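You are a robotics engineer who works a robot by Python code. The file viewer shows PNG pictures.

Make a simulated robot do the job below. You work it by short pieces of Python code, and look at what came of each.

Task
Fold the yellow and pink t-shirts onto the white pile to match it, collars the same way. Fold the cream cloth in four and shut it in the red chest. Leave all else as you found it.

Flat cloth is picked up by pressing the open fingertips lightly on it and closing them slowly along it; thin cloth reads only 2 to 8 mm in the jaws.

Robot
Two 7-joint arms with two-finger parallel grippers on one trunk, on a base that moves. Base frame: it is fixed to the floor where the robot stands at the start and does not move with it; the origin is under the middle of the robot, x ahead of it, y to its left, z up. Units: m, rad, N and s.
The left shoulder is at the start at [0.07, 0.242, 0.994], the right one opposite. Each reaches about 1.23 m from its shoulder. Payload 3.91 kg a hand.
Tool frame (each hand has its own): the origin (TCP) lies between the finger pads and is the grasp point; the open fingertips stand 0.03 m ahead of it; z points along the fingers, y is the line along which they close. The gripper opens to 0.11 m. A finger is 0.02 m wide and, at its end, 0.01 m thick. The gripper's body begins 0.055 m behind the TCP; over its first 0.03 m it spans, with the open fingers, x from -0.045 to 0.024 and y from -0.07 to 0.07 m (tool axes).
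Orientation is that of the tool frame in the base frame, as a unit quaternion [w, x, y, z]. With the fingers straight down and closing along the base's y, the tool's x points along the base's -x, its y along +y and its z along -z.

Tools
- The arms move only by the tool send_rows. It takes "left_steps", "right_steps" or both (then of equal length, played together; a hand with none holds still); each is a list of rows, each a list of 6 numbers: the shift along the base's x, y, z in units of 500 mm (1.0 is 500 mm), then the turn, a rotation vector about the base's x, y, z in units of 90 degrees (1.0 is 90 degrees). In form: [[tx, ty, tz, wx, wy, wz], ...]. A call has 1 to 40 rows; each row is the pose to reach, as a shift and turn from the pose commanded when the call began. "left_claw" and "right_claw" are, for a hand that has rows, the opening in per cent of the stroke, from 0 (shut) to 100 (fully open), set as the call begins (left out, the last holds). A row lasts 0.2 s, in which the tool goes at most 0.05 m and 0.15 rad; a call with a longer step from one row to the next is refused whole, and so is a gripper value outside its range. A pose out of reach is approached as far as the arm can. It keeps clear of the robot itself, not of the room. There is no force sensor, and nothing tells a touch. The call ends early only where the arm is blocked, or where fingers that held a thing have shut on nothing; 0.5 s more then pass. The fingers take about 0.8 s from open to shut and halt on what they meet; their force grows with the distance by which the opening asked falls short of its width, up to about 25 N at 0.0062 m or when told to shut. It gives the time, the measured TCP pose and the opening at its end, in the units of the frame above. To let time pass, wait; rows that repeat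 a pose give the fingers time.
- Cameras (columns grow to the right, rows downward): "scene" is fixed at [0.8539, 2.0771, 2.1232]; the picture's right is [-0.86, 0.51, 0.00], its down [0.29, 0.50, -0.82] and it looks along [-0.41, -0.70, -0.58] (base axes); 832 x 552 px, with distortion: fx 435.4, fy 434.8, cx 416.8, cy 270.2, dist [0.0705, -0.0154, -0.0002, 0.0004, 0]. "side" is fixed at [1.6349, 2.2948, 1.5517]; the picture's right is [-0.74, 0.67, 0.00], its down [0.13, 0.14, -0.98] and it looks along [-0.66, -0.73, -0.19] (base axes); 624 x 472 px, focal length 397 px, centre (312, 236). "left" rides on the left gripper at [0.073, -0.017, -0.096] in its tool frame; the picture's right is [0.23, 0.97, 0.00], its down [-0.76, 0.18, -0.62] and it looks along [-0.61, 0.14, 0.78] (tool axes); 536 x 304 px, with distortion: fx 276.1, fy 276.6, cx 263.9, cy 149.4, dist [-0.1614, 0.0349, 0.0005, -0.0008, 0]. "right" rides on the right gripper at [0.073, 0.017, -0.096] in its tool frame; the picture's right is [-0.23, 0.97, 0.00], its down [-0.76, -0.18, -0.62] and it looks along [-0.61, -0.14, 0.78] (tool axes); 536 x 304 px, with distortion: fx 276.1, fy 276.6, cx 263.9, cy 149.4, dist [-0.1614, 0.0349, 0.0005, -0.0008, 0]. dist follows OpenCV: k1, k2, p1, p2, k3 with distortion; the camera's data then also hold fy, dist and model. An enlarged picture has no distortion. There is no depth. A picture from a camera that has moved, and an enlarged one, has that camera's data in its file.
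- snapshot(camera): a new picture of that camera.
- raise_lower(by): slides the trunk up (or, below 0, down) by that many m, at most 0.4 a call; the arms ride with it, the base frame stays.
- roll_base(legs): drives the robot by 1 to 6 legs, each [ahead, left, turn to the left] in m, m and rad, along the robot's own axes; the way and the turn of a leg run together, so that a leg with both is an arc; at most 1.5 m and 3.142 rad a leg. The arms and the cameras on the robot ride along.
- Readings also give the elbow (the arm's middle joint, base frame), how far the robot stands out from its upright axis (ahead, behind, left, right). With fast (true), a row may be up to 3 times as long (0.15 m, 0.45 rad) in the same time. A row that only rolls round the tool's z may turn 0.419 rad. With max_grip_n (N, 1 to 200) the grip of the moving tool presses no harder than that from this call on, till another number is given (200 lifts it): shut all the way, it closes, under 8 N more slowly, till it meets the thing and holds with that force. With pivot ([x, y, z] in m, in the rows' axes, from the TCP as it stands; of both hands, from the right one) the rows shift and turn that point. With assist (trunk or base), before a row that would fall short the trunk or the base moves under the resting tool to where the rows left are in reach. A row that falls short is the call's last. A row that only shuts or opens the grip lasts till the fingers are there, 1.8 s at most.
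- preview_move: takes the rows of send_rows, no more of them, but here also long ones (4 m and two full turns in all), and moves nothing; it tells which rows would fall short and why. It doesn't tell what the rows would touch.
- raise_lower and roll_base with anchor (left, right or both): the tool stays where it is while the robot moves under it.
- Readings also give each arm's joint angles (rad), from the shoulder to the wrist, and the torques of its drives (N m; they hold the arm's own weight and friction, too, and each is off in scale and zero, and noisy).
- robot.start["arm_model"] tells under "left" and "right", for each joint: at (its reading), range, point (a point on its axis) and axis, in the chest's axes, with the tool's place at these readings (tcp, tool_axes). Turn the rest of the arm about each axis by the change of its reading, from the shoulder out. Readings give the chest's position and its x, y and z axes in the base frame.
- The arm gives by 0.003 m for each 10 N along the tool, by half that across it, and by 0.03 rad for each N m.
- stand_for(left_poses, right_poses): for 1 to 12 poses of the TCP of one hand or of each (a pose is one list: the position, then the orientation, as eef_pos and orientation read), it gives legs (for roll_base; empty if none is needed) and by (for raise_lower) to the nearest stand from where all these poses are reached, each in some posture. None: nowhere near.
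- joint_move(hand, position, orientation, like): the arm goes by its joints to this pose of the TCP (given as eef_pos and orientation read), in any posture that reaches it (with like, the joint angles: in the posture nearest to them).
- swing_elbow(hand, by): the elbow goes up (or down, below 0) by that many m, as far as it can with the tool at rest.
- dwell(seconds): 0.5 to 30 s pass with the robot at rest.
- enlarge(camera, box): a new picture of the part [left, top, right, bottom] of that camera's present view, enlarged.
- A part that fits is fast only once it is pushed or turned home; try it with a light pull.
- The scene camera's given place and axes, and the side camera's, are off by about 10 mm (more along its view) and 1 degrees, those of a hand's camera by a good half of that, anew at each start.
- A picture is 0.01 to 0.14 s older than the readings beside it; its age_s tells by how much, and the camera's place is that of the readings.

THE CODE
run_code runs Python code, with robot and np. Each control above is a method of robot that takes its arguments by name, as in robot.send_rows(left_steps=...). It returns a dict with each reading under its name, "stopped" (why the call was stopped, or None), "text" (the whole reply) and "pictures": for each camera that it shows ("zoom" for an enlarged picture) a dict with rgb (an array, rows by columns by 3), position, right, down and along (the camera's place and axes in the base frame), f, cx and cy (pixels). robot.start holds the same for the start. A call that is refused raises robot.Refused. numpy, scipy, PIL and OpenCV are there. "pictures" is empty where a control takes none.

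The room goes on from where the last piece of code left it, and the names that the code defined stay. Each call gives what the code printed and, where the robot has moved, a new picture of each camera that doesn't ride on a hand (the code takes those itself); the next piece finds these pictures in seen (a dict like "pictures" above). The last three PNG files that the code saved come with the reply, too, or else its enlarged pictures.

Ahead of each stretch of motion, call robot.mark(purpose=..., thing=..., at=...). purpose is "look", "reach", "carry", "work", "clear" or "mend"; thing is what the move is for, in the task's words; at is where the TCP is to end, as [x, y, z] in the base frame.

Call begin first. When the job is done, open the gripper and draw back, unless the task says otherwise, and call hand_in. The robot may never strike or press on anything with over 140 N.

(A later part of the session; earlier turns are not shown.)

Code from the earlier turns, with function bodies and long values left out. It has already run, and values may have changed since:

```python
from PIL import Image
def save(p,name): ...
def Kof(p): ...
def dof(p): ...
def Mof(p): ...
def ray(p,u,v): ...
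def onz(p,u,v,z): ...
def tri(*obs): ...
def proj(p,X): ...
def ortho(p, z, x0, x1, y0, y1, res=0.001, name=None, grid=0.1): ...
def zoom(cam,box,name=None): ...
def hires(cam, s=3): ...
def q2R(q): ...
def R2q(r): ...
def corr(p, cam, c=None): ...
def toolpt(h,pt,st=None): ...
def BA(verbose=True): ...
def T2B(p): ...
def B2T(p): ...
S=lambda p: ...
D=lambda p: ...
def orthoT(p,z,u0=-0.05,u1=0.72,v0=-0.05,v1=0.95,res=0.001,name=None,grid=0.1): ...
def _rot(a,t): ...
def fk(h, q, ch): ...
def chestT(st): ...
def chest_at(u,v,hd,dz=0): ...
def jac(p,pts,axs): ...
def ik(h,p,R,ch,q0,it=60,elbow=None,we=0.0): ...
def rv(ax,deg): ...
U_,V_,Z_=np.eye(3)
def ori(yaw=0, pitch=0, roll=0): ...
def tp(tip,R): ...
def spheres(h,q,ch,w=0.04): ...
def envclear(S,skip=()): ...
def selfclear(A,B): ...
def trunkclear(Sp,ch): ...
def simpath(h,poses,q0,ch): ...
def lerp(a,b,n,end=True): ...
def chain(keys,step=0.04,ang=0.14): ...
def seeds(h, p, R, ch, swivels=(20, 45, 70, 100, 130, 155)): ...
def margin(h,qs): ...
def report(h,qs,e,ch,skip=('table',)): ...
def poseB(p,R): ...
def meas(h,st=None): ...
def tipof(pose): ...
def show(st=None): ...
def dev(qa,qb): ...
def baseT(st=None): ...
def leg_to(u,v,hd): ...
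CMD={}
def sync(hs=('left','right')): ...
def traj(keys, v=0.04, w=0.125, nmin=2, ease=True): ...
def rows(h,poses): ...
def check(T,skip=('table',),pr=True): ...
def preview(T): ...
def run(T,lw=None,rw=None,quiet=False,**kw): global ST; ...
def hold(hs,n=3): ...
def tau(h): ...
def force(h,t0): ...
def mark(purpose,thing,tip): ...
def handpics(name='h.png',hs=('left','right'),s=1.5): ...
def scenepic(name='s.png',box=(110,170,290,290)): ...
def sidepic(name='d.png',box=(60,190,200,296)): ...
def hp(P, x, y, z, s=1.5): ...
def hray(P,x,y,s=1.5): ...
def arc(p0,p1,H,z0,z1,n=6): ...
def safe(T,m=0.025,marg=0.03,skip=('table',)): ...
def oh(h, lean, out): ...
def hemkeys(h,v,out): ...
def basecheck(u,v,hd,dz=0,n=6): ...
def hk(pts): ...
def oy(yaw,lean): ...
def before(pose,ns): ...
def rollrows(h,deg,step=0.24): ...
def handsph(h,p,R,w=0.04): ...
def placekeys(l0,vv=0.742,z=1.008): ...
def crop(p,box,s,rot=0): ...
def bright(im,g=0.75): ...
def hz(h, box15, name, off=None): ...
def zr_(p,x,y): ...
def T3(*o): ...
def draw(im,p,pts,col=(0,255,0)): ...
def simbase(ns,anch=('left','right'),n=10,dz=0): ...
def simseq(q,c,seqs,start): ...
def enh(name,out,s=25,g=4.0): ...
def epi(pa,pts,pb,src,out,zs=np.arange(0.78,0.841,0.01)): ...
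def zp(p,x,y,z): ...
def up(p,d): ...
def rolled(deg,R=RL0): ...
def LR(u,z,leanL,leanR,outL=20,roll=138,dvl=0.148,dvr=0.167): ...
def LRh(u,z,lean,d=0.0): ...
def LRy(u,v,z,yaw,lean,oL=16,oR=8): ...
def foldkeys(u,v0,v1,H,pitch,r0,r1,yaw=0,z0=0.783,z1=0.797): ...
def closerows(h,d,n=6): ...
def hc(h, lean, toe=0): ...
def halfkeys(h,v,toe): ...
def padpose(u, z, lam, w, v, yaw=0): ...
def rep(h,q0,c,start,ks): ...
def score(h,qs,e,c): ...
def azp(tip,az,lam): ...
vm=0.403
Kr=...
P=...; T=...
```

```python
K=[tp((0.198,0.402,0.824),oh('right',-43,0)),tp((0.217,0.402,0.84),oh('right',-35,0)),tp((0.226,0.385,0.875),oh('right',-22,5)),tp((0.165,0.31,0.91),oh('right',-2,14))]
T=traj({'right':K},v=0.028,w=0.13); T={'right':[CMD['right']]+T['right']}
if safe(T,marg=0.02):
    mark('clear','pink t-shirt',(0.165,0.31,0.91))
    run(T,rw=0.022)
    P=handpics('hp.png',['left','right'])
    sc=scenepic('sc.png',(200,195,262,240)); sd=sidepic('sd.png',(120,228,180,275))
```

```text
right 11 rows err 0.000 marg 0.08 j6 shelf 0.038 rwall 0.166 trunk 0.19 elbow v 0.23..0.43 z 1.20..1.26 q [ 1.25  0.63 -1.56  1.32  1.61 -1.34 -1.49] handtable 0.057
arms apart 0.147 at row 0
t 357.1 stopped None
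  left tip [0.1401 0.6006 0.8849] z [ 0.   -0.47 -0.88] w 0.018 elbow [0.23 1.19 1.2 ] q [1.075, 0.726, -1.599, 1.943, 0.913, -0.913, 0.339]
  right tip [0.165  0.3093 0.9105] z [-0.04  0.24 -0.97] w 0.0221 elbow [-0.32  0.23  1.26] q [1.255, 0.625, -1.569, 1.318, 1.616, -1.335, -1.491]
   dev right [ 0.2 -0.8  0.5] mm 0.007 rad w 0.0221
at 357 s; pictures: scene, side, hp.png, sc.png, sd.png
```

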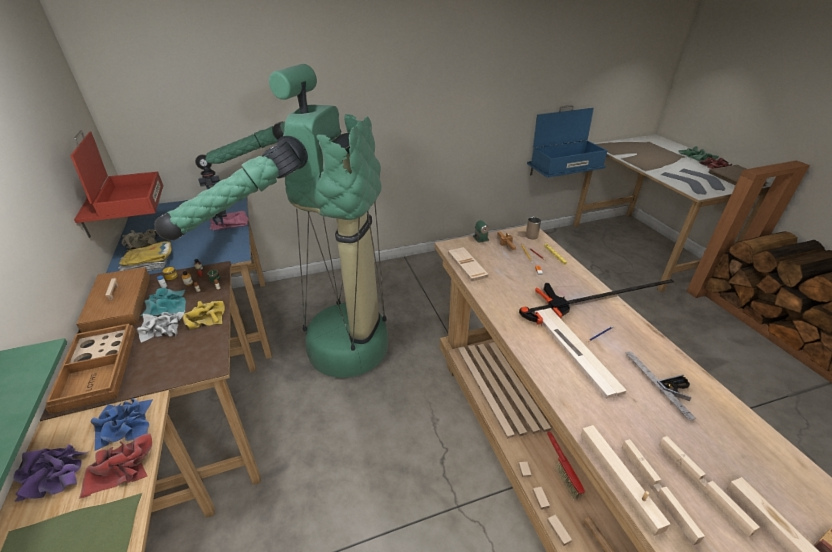

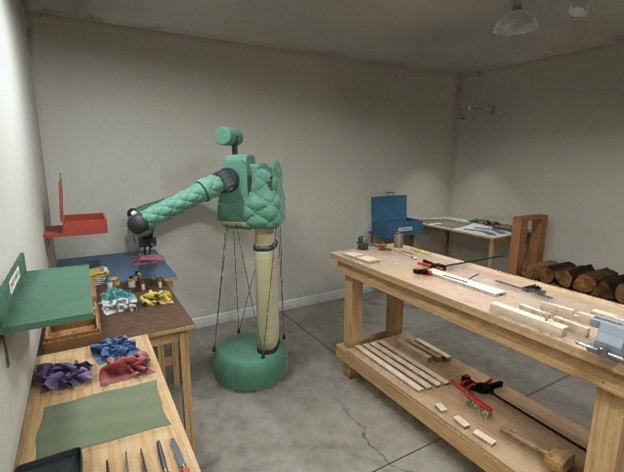

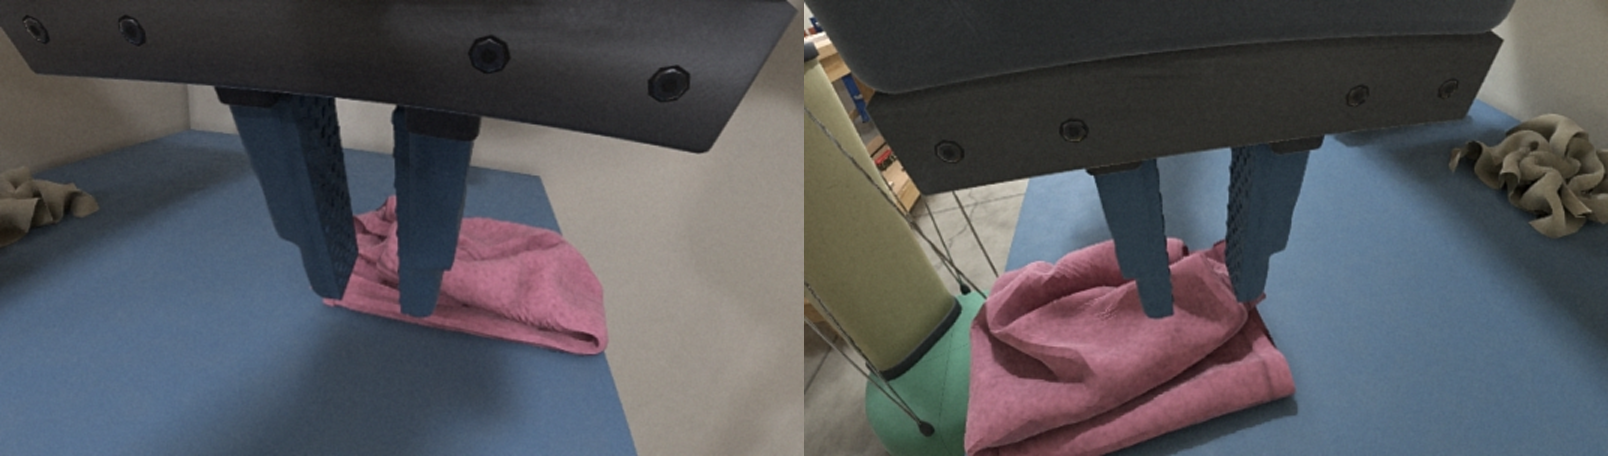

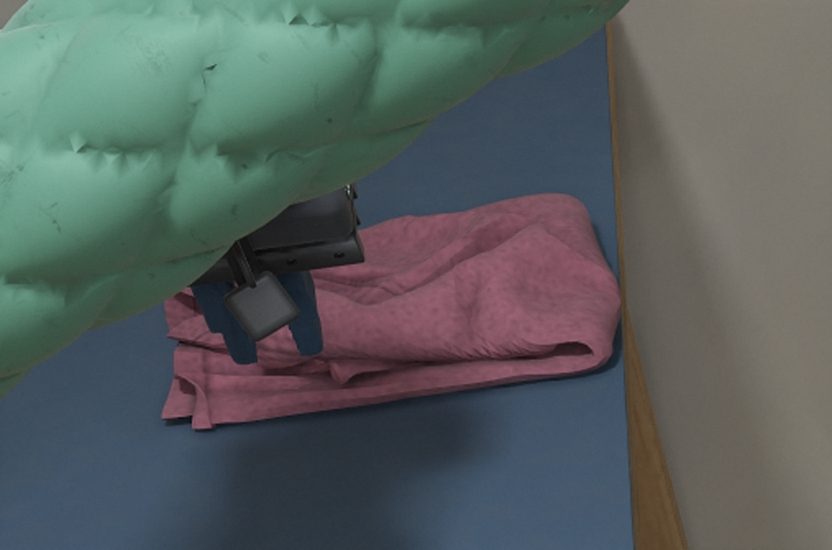

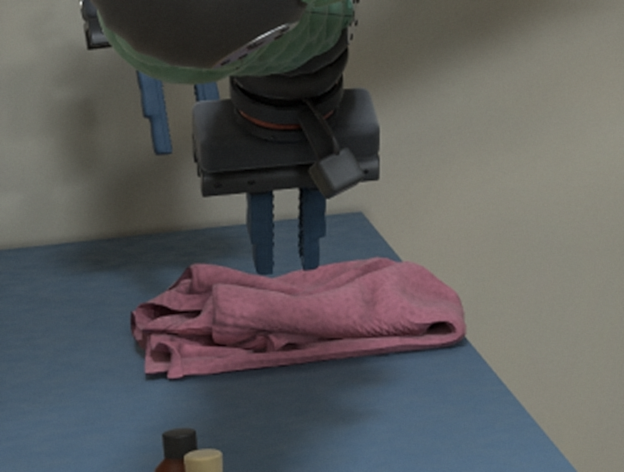

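```python
K={'left':[tp((0.155,0.485,0.885),oh('left',0,16))],'right':[tp((0.16,0.325,0.885),oh('right',0,14))]}
T=traj(K,v=0.035)
if safe(T):
    mark('mend','pink t-shirt',(0.16,0.325,0.82))
    run(T,lw=0.075,rw=0.075)
    P=handpics('hp.png',['left','right'])
    pL=hz('left',(230,200,680,456),'a.png'); pR=hz('right',(950,200,1400,456),'b.png')
```

```text
left 6 rows err 0.000 marg 0.60 j4 shelf 0.110 bottles 0.191 trunk 0.25 elbow v 1.03..1.17 z 1.19..1.20 q [ 1.18  0.45 -1.61  1.65  1.11 -1.12  0.27] handtable 0.143
right 6 rows err 0.000 marg 0.68 j6 rwall 0.164 shelf 0.224 trunk 0.27 elbow v 0.23..0.23 z 1.24..1.26 q [ 1.22  0.63 -1.57  1.35  1.59 -1.27 -1.47] handtable 0.147
arms apart 0.110 at row 5
t 358.6 stopped None
  left tip [0.1549 0.4845 0.8849] z [-0.   -0.27 -0.96] w 0.0749 elbow [0.23 1.03 1.21] q [1.18, 0.456, -1.62, 1.658, 1.11, -1.115, 0.271]
  right tip [0.1595 0.3238 0.8857] z [-0.01  0.24 -0.97] w 0.0747 elbow [-0.33  0.23  1.25] q [1.234, 0.635, -1.588, 1.354, 1.592, -1.265, -1.466]
   dev left [-0.1 -0.5 -0.1] mm 0.006 rad w 0.0749
   dev right [-0.3 -1.1  0.7] mm 0.007 rad w 0.0747
at 359 s; pictures: scene, side, hp.png, a.png, b.png
```

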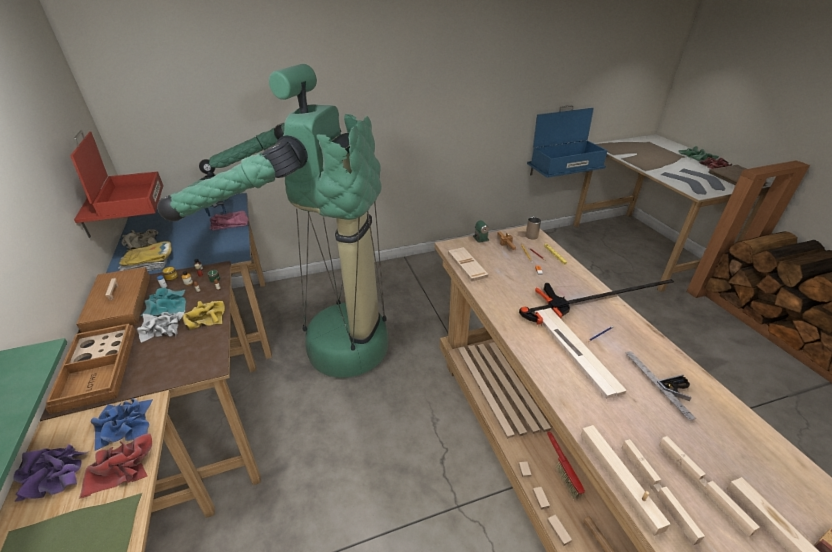

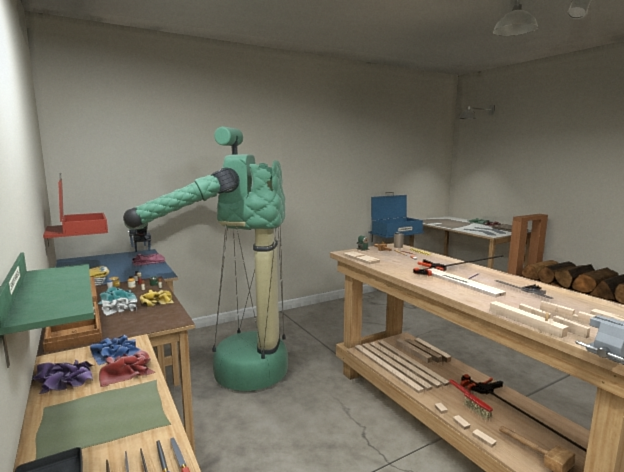

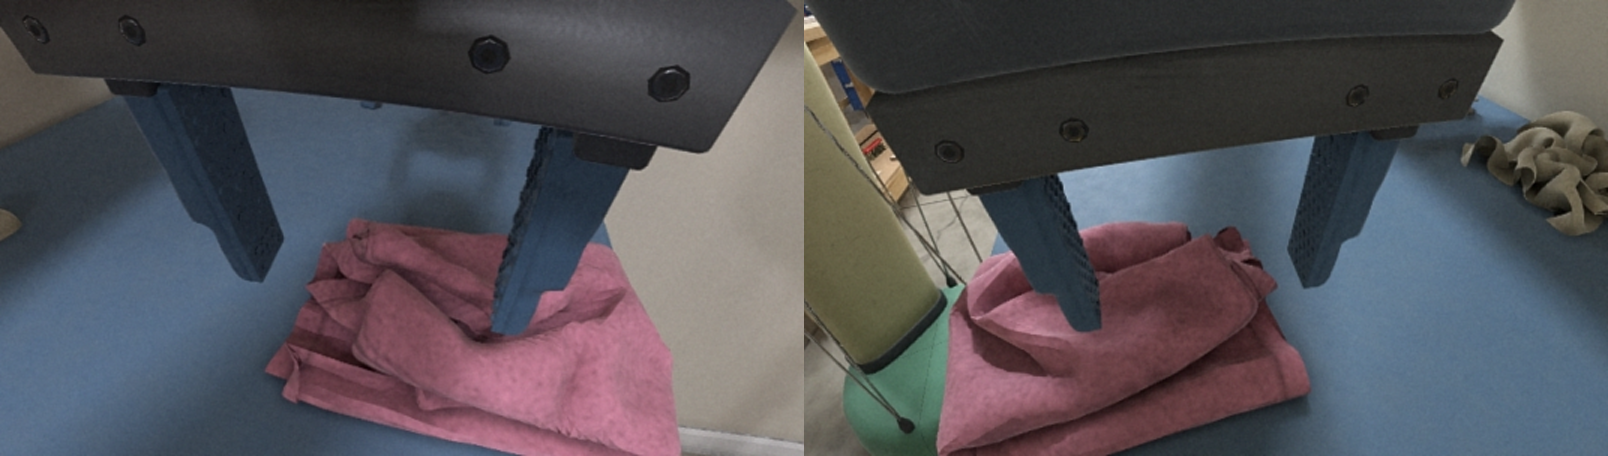

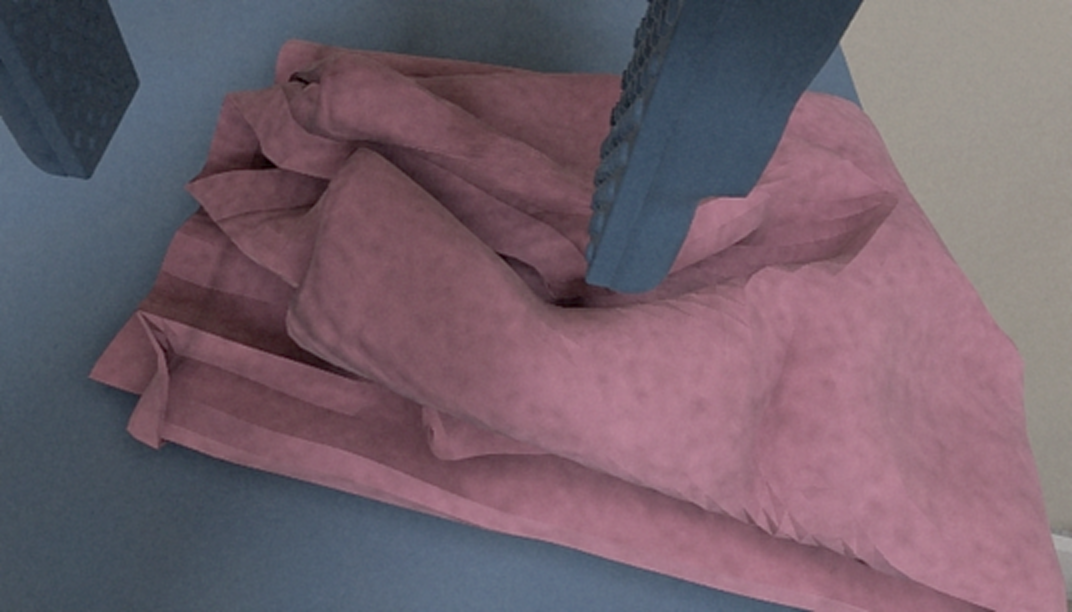

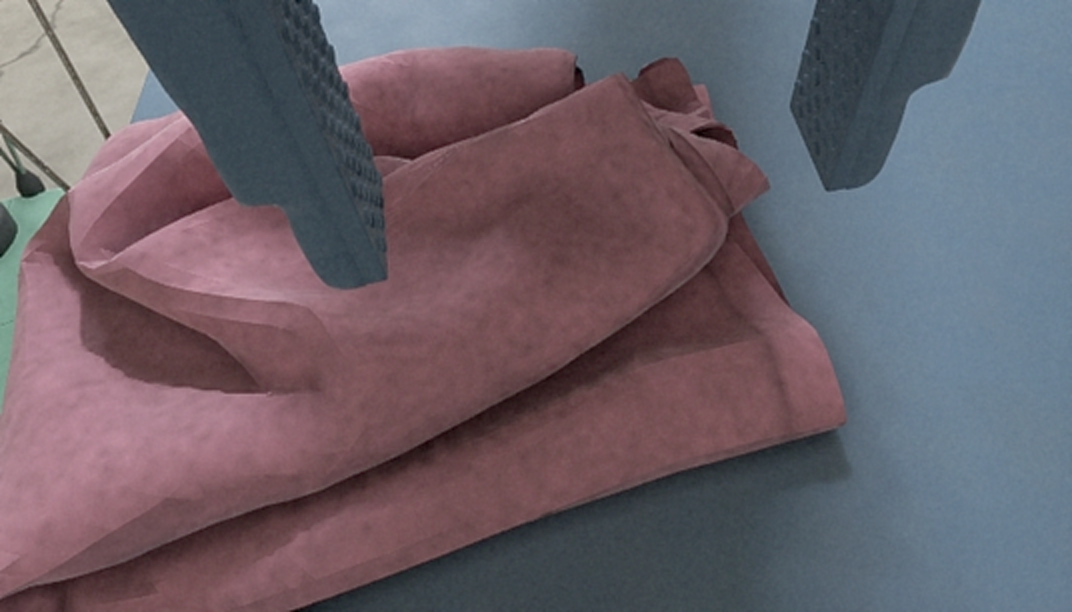

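```python
for nm,a,b in (('L ridge corner',(365,148),(574,54)),('R ridge corner',(325,60),(620,76)),('neck tip R',(238,108),(768,186)),('hump',(895,195),(92,268)),('hem R',(280,45),(845,425))):
    print(nm,end=' '); T3(zr_(pL,*a),zr_(pR,*b))
sc=scenepic('sc.png',(200,195,262,240))
a=orthoT(pL,0.825,-0.02,0.25,0.29,0.52,0.0004,grid=0.05); b=orthoT(pR,0.825,-0.02,0.25,0.29,0.52,0.0004,grid=0.05)
Image.fromarray(bright(np.hstack([a,b]))).save('o.png')
```

```text
L ridge corner [0.1658 0.4265 0.8394] [0.0023 0.0023]
R ridge corner [0.1788 0.4047 0.846 ] [0.0009 0.0009]
neck tip R [0.2141 0.3855 0.8095] [0.0021 0.0021]
hump [0.0325 0.3919 0.8252] [0.0007 0.0007]
hem R [0.2176 0.3227 0.7877] [0.003 0.003]
at 359 s; pictures: sc.png, o.png
```

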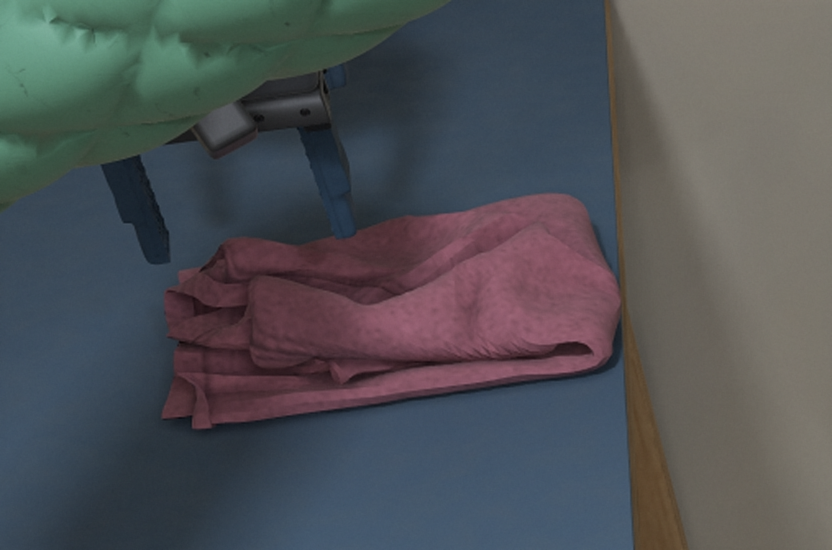

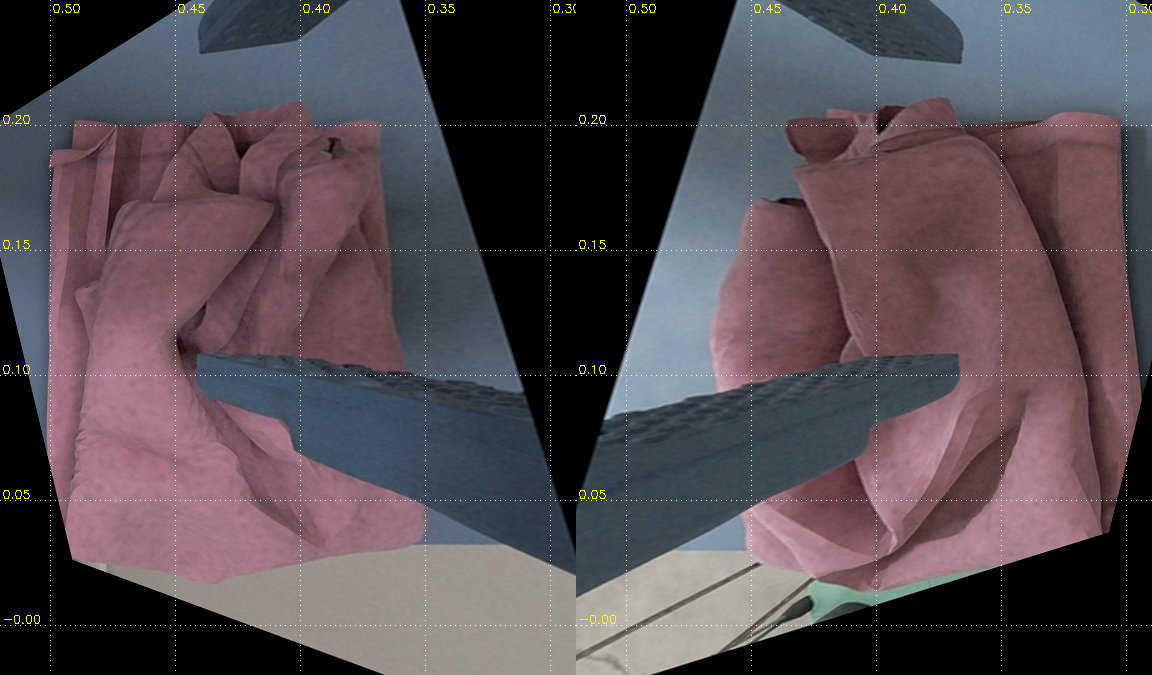

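```python
RS=ori(0,10,0)
Kl=[tp((0.14,0.46,0.895),rv(V_,-5)@ori(-45,7,0)),tp((0.12,0.428,0.875),RS),tp((0.118,0.423,0.84),RS),tp((0.125,0.421,0.815),RS),tp((0.15,0.417,0.813),RS)]
Kr=[tp((0.03,0.30,0.91),rv(Z_,-15)@oh('right',25,8)),azp((-0.06,0.33,0.89),-25,55),azp((-0.10,0.37,0.85),-20,78),azp((-0.10,0.39,0.825),-10,88),azp((-0.09,vm,0.81),0,92)]
T=traj({'left':Kl,'right':Kr},v=0.04,w=0.135)
if safe(T):
    mark('mend','pink t-shirt',(0.15,0.417,0.813))
    run(T,lw=0.003,rw=0.075)
    P=handpics('hp.png',['left','right'])
```

```text
left 20 rows err 0.000 marg 0.44 j6 shelf 0.110 bottles 0.167 trunk 0.19 elbow v 0.91..1.03 z 1.12..1.21 q [ 1.02  0.18 -1.48  1.33  0.87 -1.47  1.76] handtable 0.076
right 20 rows err 0.000 marg 0.37 j4 rwall 0.115 shelf 0.237 trunk 0.27 elbow v 0.18..0.26 z 1.13..1.27 q [ 0.41  1.05 -1.42  1.82 -1.79 -0.8   1.05] handtable 0.132
arms apart 0.084 at row 10
t 363.8 stopped None
  left tip [0.1496 0.4171 0.8131] z [ 0.17  0.   -0.98] w 0.002 elbow [0.15 0.92 1.12] q [1.018, 0.18, -1.47, 1.326, 0.862, -1.463, 1.751]
  right tip [-0.0898  0.402   0.8108] z [1.   0.01 0.03] w 0.0747 elbow [-0.67  0.26  1.13] q [0.398, 1.049, -1.401, 1.813, -1.81, -0.782, 1.063]
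   dev left [-0.5  0.1  0.1] mm 0.002 rad w 0.002
   dev right [ 0.2 -1.2  0.8] mm 0.007 rad w 0.0747
at 364 s; pictures: scene, side, hp.png
```

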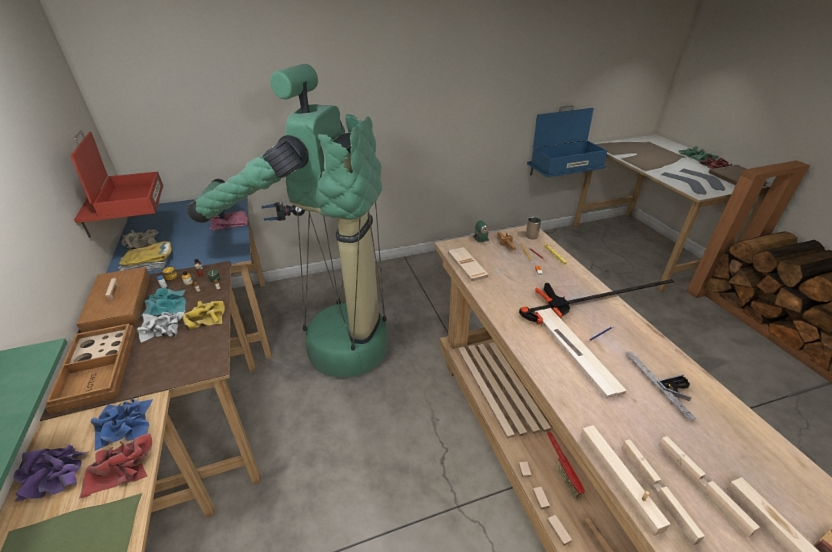

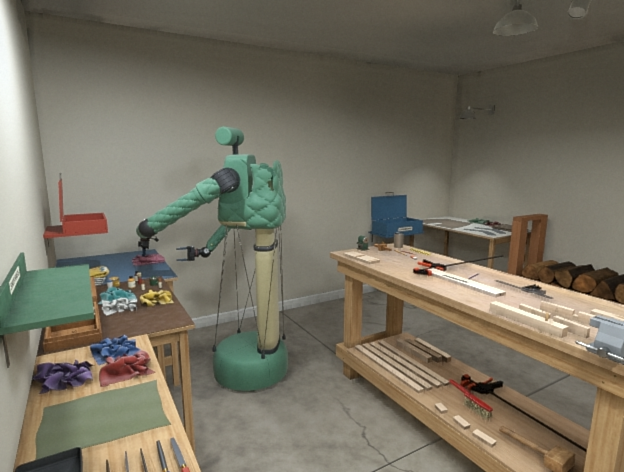

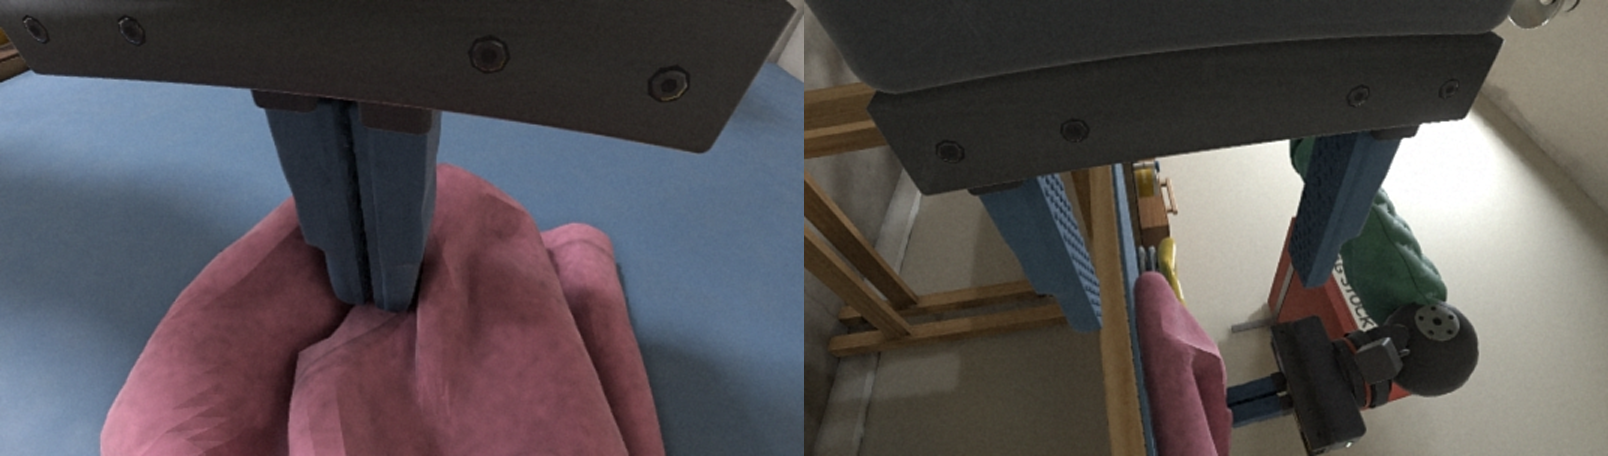

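```python
p0=tipof(CMD['left']); p1=np.array([0.168,0.405,0.807])
T={'left':[tp(p0+(p1-p0)*s,RS) for s in (0.3,0.6,0.85,1,1)]}
run(T,lw=0.11)
P=handpics('hp.png',['left','right'])
sc=scenepic('sc.png',(200,195,262,240)); sd=sidepic('sd.png',(120,228,180,275))
```

```text
t 364.9 stopped None
  left tip [0.1677 0.4052 0.8066] z [ 0.17  0.   -0.99] w 0.1096 elbow [0.15 0.9  1.13] q [1.026, 0.159, -1.471, 1.253, 0.88, -1.429, 1.712]
  right tip [-0.0899  0.4021  0.8108] z [1.   0.01 0.03] w 0.0747 elbow [-0.67  0.26  1.13] q [0.398, 1.047, -1.401, 1.812, -1.81, -0.784, 1.063]
   dev left [-0.2  0.1 -0.3] mm 0.003 rad w 0.1096
at 365 s; pictures: scene, side, hp.png, sc.png, sd.png
```

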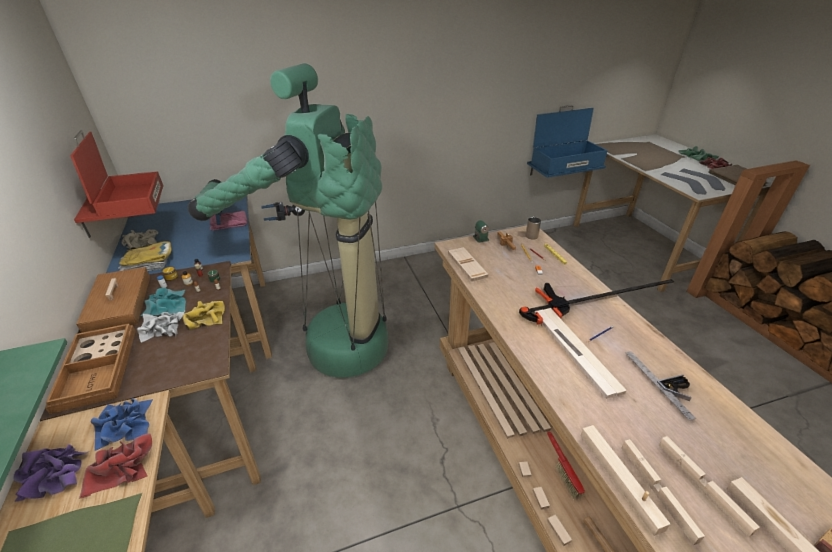

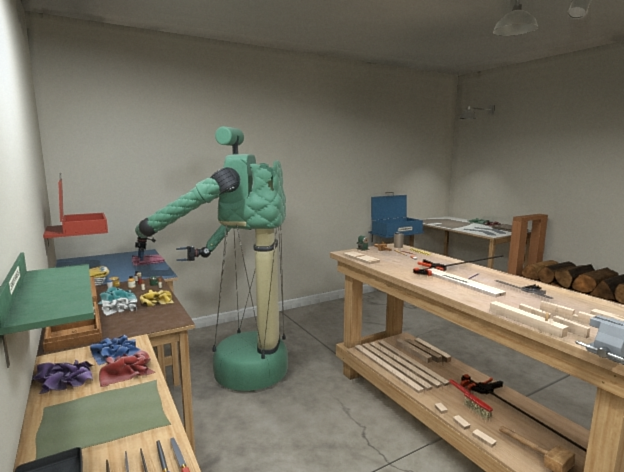

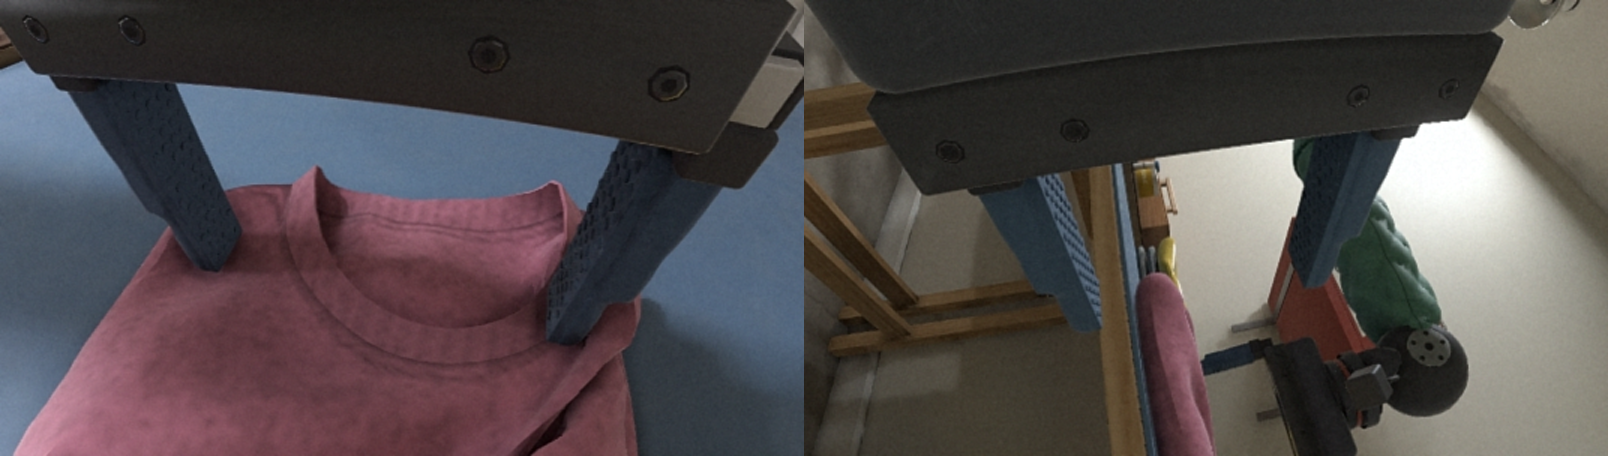

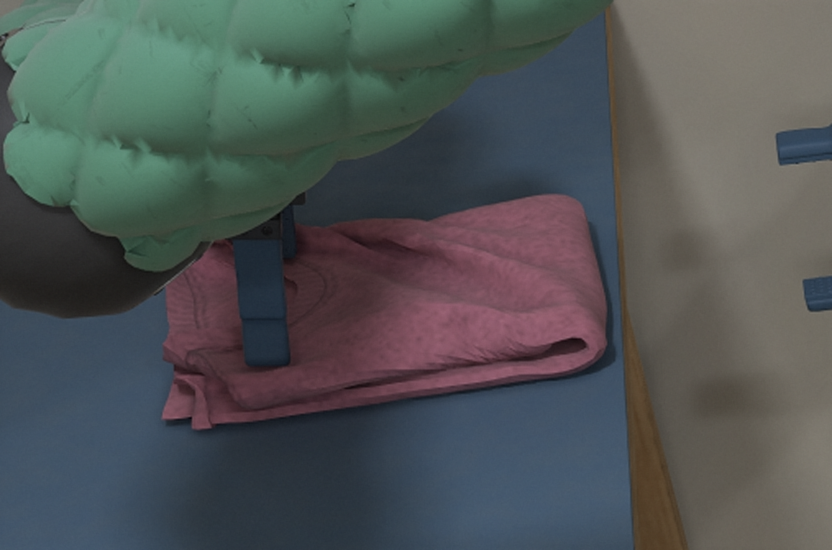

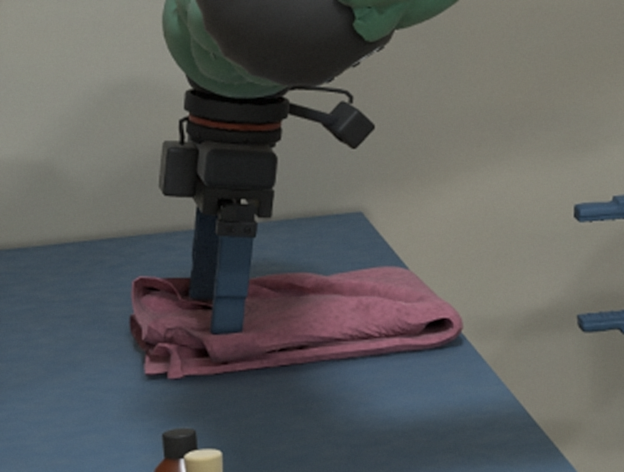

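```python
pL=hz('left',(400,230,760,456),'a.png')
for x,y in((318,168),(555,182),(430,325),(640,305),(600,375),(520,450),(640,450),(165,232),(20,445)): print((x,y),hp(P,x,y,0.81))
s2=scenepic('b.png',(210,205,252,233))
```

```text
(318, 168) [0.2183 0.4462 0.81  ]
(555, 182) [0.2358 0.3462 0.81  ]
(430, 325) [0.1514 0.3856 0.81  ]
(640, 305) [0.1735 0.3212 0.81  ]
(600, 375) [0.1453 0.3374 0.81  ]
(520, 450) [0.1209 0.3585 0.81  ]
(640, 450) [0.1258 0.3287 0.81  ]
(165, 232) [0.1657 0.4856 0.81  ]
(20, 445) [0.0882 0.4752 0.81  ]
at 365 s; pictures: a.png, b.png
```

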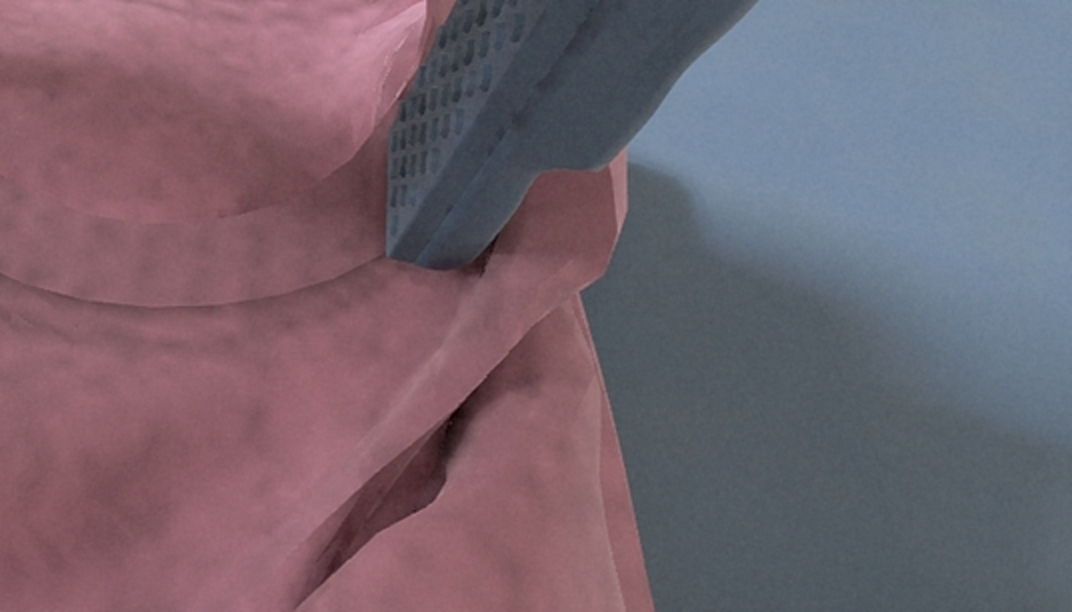

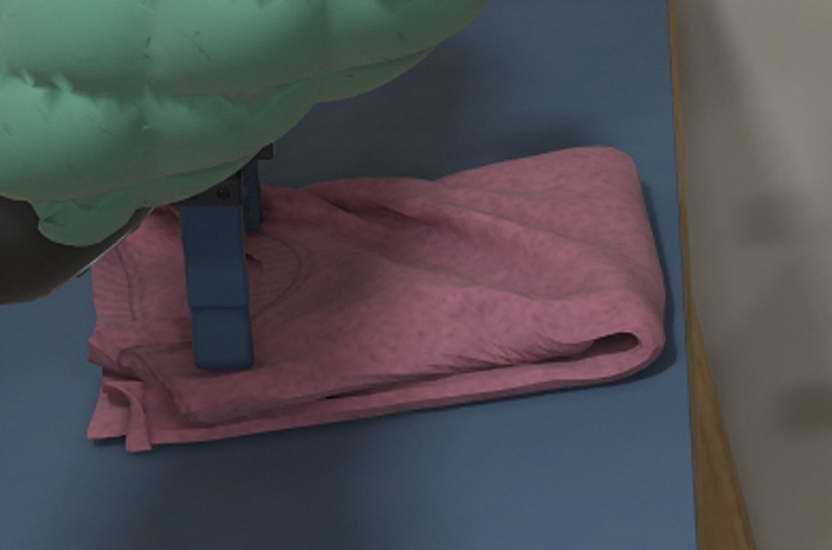

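```python
t0={'left':tau('left')}
T=traj({'left':[tp((0.168,0.405,0.7905),RS)]},v=0.008,ease=False)
run(T,quiet=True); f=force('left',t0['left']); print(f)
if f[2]<2.0:
    run(traj({'left':[tp((0.168,0.405,0.788),RS)]},v=0.008,ease=False,nmin=1),quiet=True); print(force('left',t0['left']))
pl,Rl=CMD['left']
T=traj({'left':[(pl+[-0.068,0,0],Rl)],'right':[padpose(-0.085,0.70,122,0.075,vm)]},v=0.02,w=0.1)
if safe(T):
    mark('work','pink t-shirt',(0.10,0.405,0.79))
    run(T)
    P=handpics('hp.png',['left','right'])
    s2=scenepic('sc.png',(215,200,285,250)); sd=sidepic('sd.png',(135,235,200,285))
```

```text
dev left [-0.2 -0.1  1.5] mm 0.004 rad w 0.1094
[ 1.2274 -1.3607  3.2566]
left 8 rows err 0.000 marg 0.53 j2 bottles 0.157 shelf 0.164 trunk 0.18 elbow v 0.89..0.90 z 1.11..1.12 q [ 0.99  0.13 -1.5   1.32  0.83 -1.46  1.81] handtable 0.054
right 8 rows err 0.000 marg 0.58 j6 rwall 0.201 brown 0.515 trunk 0.21 elbow v 0.26..0.33 z 1.01..1.12 q [ 0.35  0.76 -1.42  1.31 -2.17 -1.43  1.36] handtable 0.129
arms apart 0.183 at row 0
t 368.2 stopped None
  left tip [0.1001 0.4048 0.7911] z [ 0.17 -0.   -0.99] w 0.1094 elbow [0.13 0.9  1.11] q [0.988, 0.134, -1.497, 1.326, 0.834, -1.459, 1.812]
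  right tip [-0.1047  0.4025  0.7328] z [0.85 0.   0.53] w 0.0747 elbow [-0.6   0.34  1.01] q [0.347, 0.766, -1.422, 1.312, -2.18, -1.435, 1.365]
   dev left [ 0.1 -0.1  0.7] mm 0.002 rad w 0.1094
   dev right [ 0.1 -0.6  1. ] mm 0.005 rad w 0.0747
at 369 s; pictures: scene, side, hp.png, sc.png, sd.png
```

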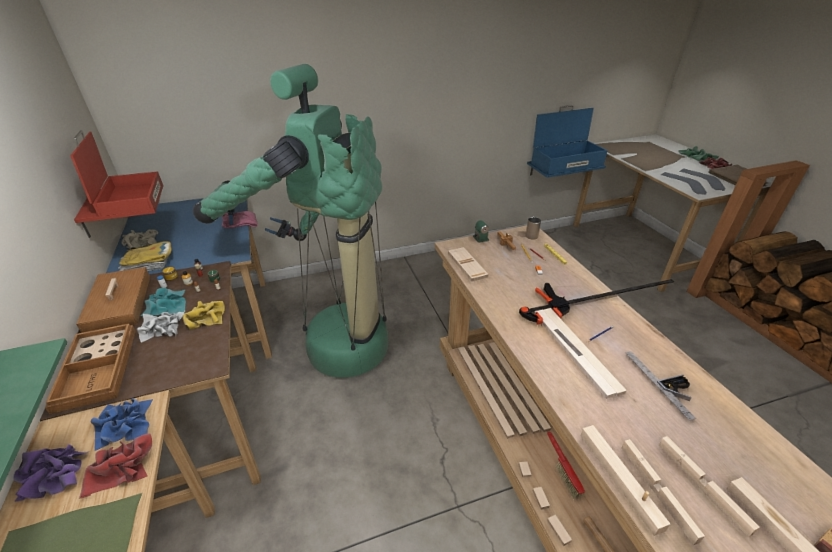

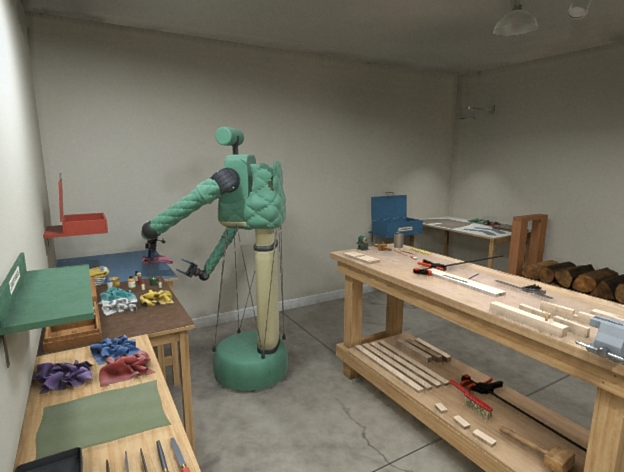

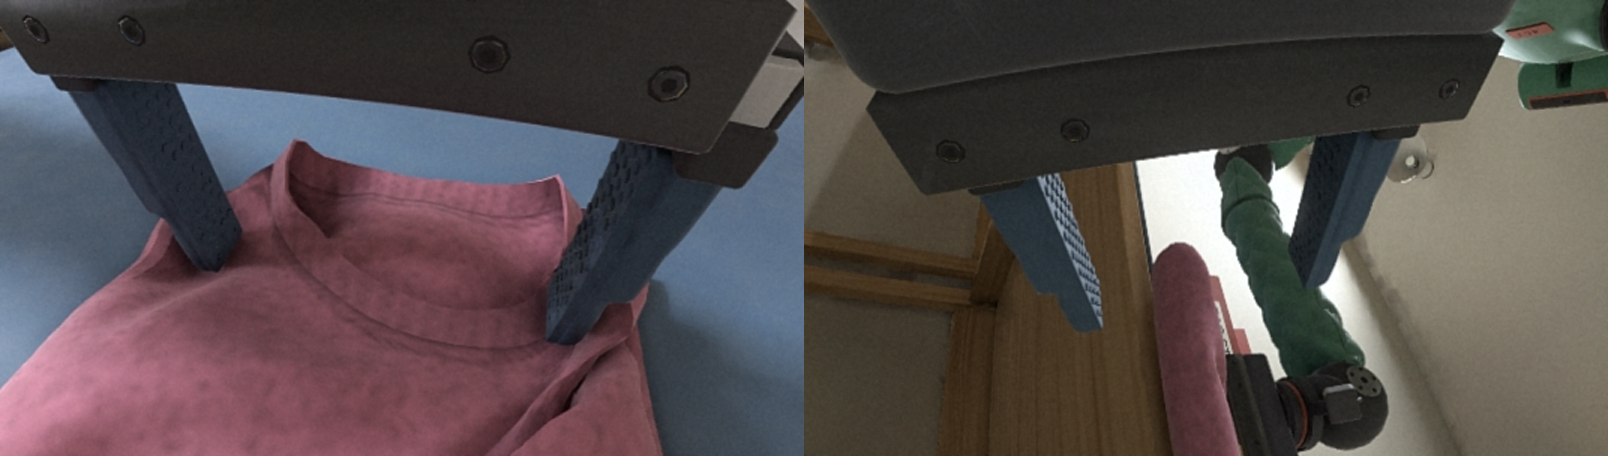

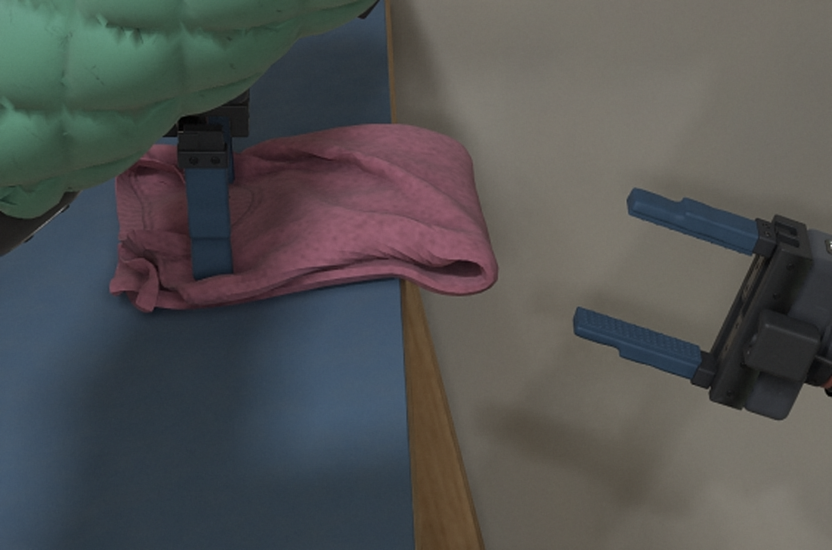

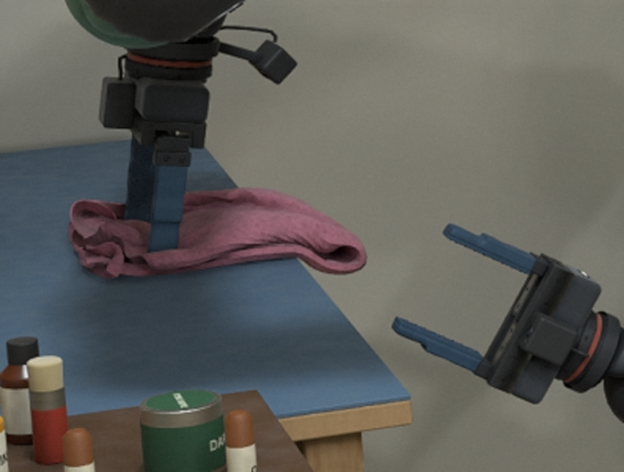

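```python
print('fold L end',end=' '); T3((s2,497,275),(sd,367,258))
print('fold L under',end=' '); T3((s2,465,295),(sd,340,274))
for x,y in((110,290),(148,312),(402,279),(300,292)): print(B2T(onz(s2,x,y,0.782)))
print(B2T(onz(s2,392,124,0.80)),B2T(onz(s2,470,150,0.785)))
wc=0.065; vm=0.402
K=[padpose(-0.065,0.735,114,wc,vm),padpose(-0.007,0.764,110,wc,vm),padpose(-0.005,0.777,94,wc,vm)]
T=traj({'right':K},v=0.022,w=0.1)
if safe(T):
    mark('reach','pink t-shirt',(-0.007,vm,0.787))
    run(T,rw=wc,quiet=True)
    sa=sidepic('a.png',(135,235,200,285))
```

```text
fold L end [-0.051   0.4785  0.7726] [0.0003 0.0003]
fold L under [-0.0309  0.4741  0.761 ] [0.0006 0.0006]
[0.1552 0.4447 0.782 ]
[0.1345 0.4779 0.782 ]
[-0.0013  0.4845  0.782 ]
[0.0536 0.4815 0.782 ]
[-0.0031  0.3238  0.8   ] [-0.0435  0.3419  0.785 ]
right 10 rows err 0.000 marg 0.62 j6 rwall 0.210 brown 0.475 trunk 0.22 elbow v 0.27..0.33 z 1.02..1.09 q [ 0.45  0.93 -1.36  1.72 -1.8  -0.73  1.07] handtable 0.044
arms apart 0.060 at row 9
   dev right [0.  0.2 1.1] mm 0.006 rad w 0.0646
at 376 s; pictures: scene, side, a.png
```

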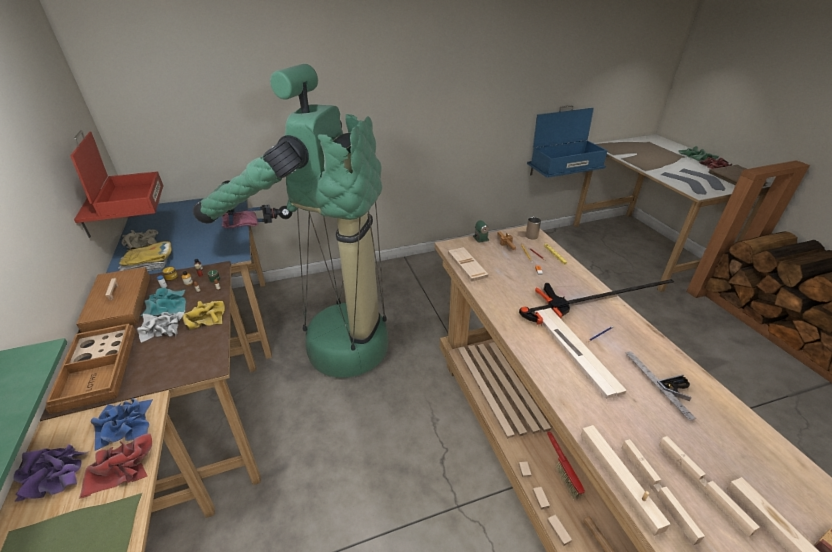

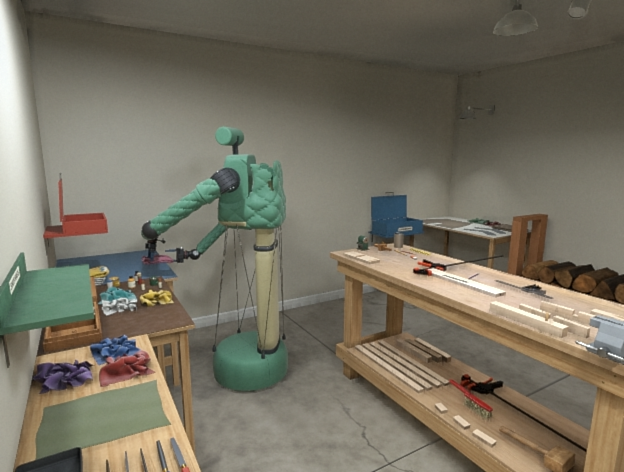

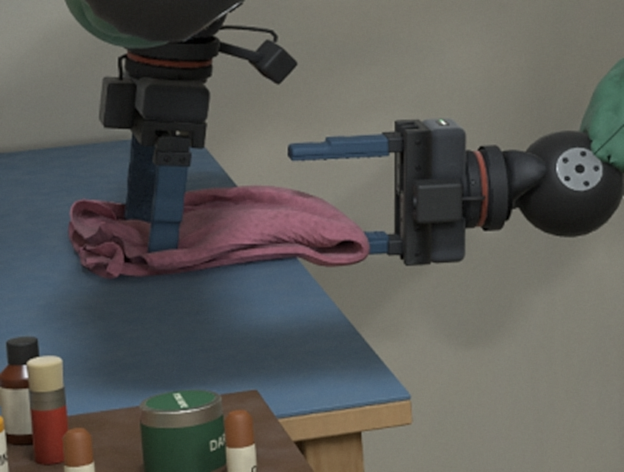

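```python
p,R=CMD['right']
run({'right':[(p+np.array([0,0,-0.0245])*s,R) for s in (0.25,0.5,0.75,0.95,1,1,1,1)]},rw=0)
sa=sidepic('a.png',(135,235,200,285))
pl,Rl=CMD['left']
Kl=[(pl+[0,0,0.035],Rl),tp((0.15,0.55,0.92),ori(-8,16)),tp((0.20,0.80,1.0),ori(-20,26)),tp((0.22,0.98,1.02),ori(-32,34))]
Kr=[CMD['right'],azp((-0.005,0.405,0.81),0,98),azp((0.02,0.45,0.92),0,102),azp((0.07,0.55,1.02),0,104)]
T=traj({'left':Kl,'right':Kr},v=0.042,w=0.12)
print(safe(T))
```

```text
t 377.8 stopped None
  left tip [0.1001 0.4047 0.7911] z [ 0.17 -0.   -0.99] w 0.1094 elbow [0.13 0.9  1.11] q [0.988, 0.134, -1.497, 1.328, 0.834, -1.457, 1.812]
  right tip [-0.007   0.4015  0.786 ] z [ 1.   -0.    0.07] w 0.0068 elbow [-0.61  0.28  1.08] q [0.454, 0.902, -1.386, 1.663, -1.826, -0.757, 1.096]
   dev right [ 0.3 -0.4  1.1] mm 0.001 rad w 0.0068
left 19 rows err 0.000 marg 0.07 j4 shelf 0.143 bottles 0.164 trunk 0.18 elbow v 0.89..1.52 z 1.11..1.36 q [ 1.07  1.49 -1.57  2.44  0.56 -1.04  1.27] handtable 0.073
right 19 rows err 0.000 marg 0.44 j4 rwall 0.206 shelf 0.350 trunk 0.23 elbow v 0.27..0.29 z 1.05..1.09 q [ 0.48  0.81 -1.24  2.07 -1.4  -0.7   0.49] handtable 0.049
arms apart 0.117 at row 0
True
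at 378 s; pictures: scene, side, a.png
```

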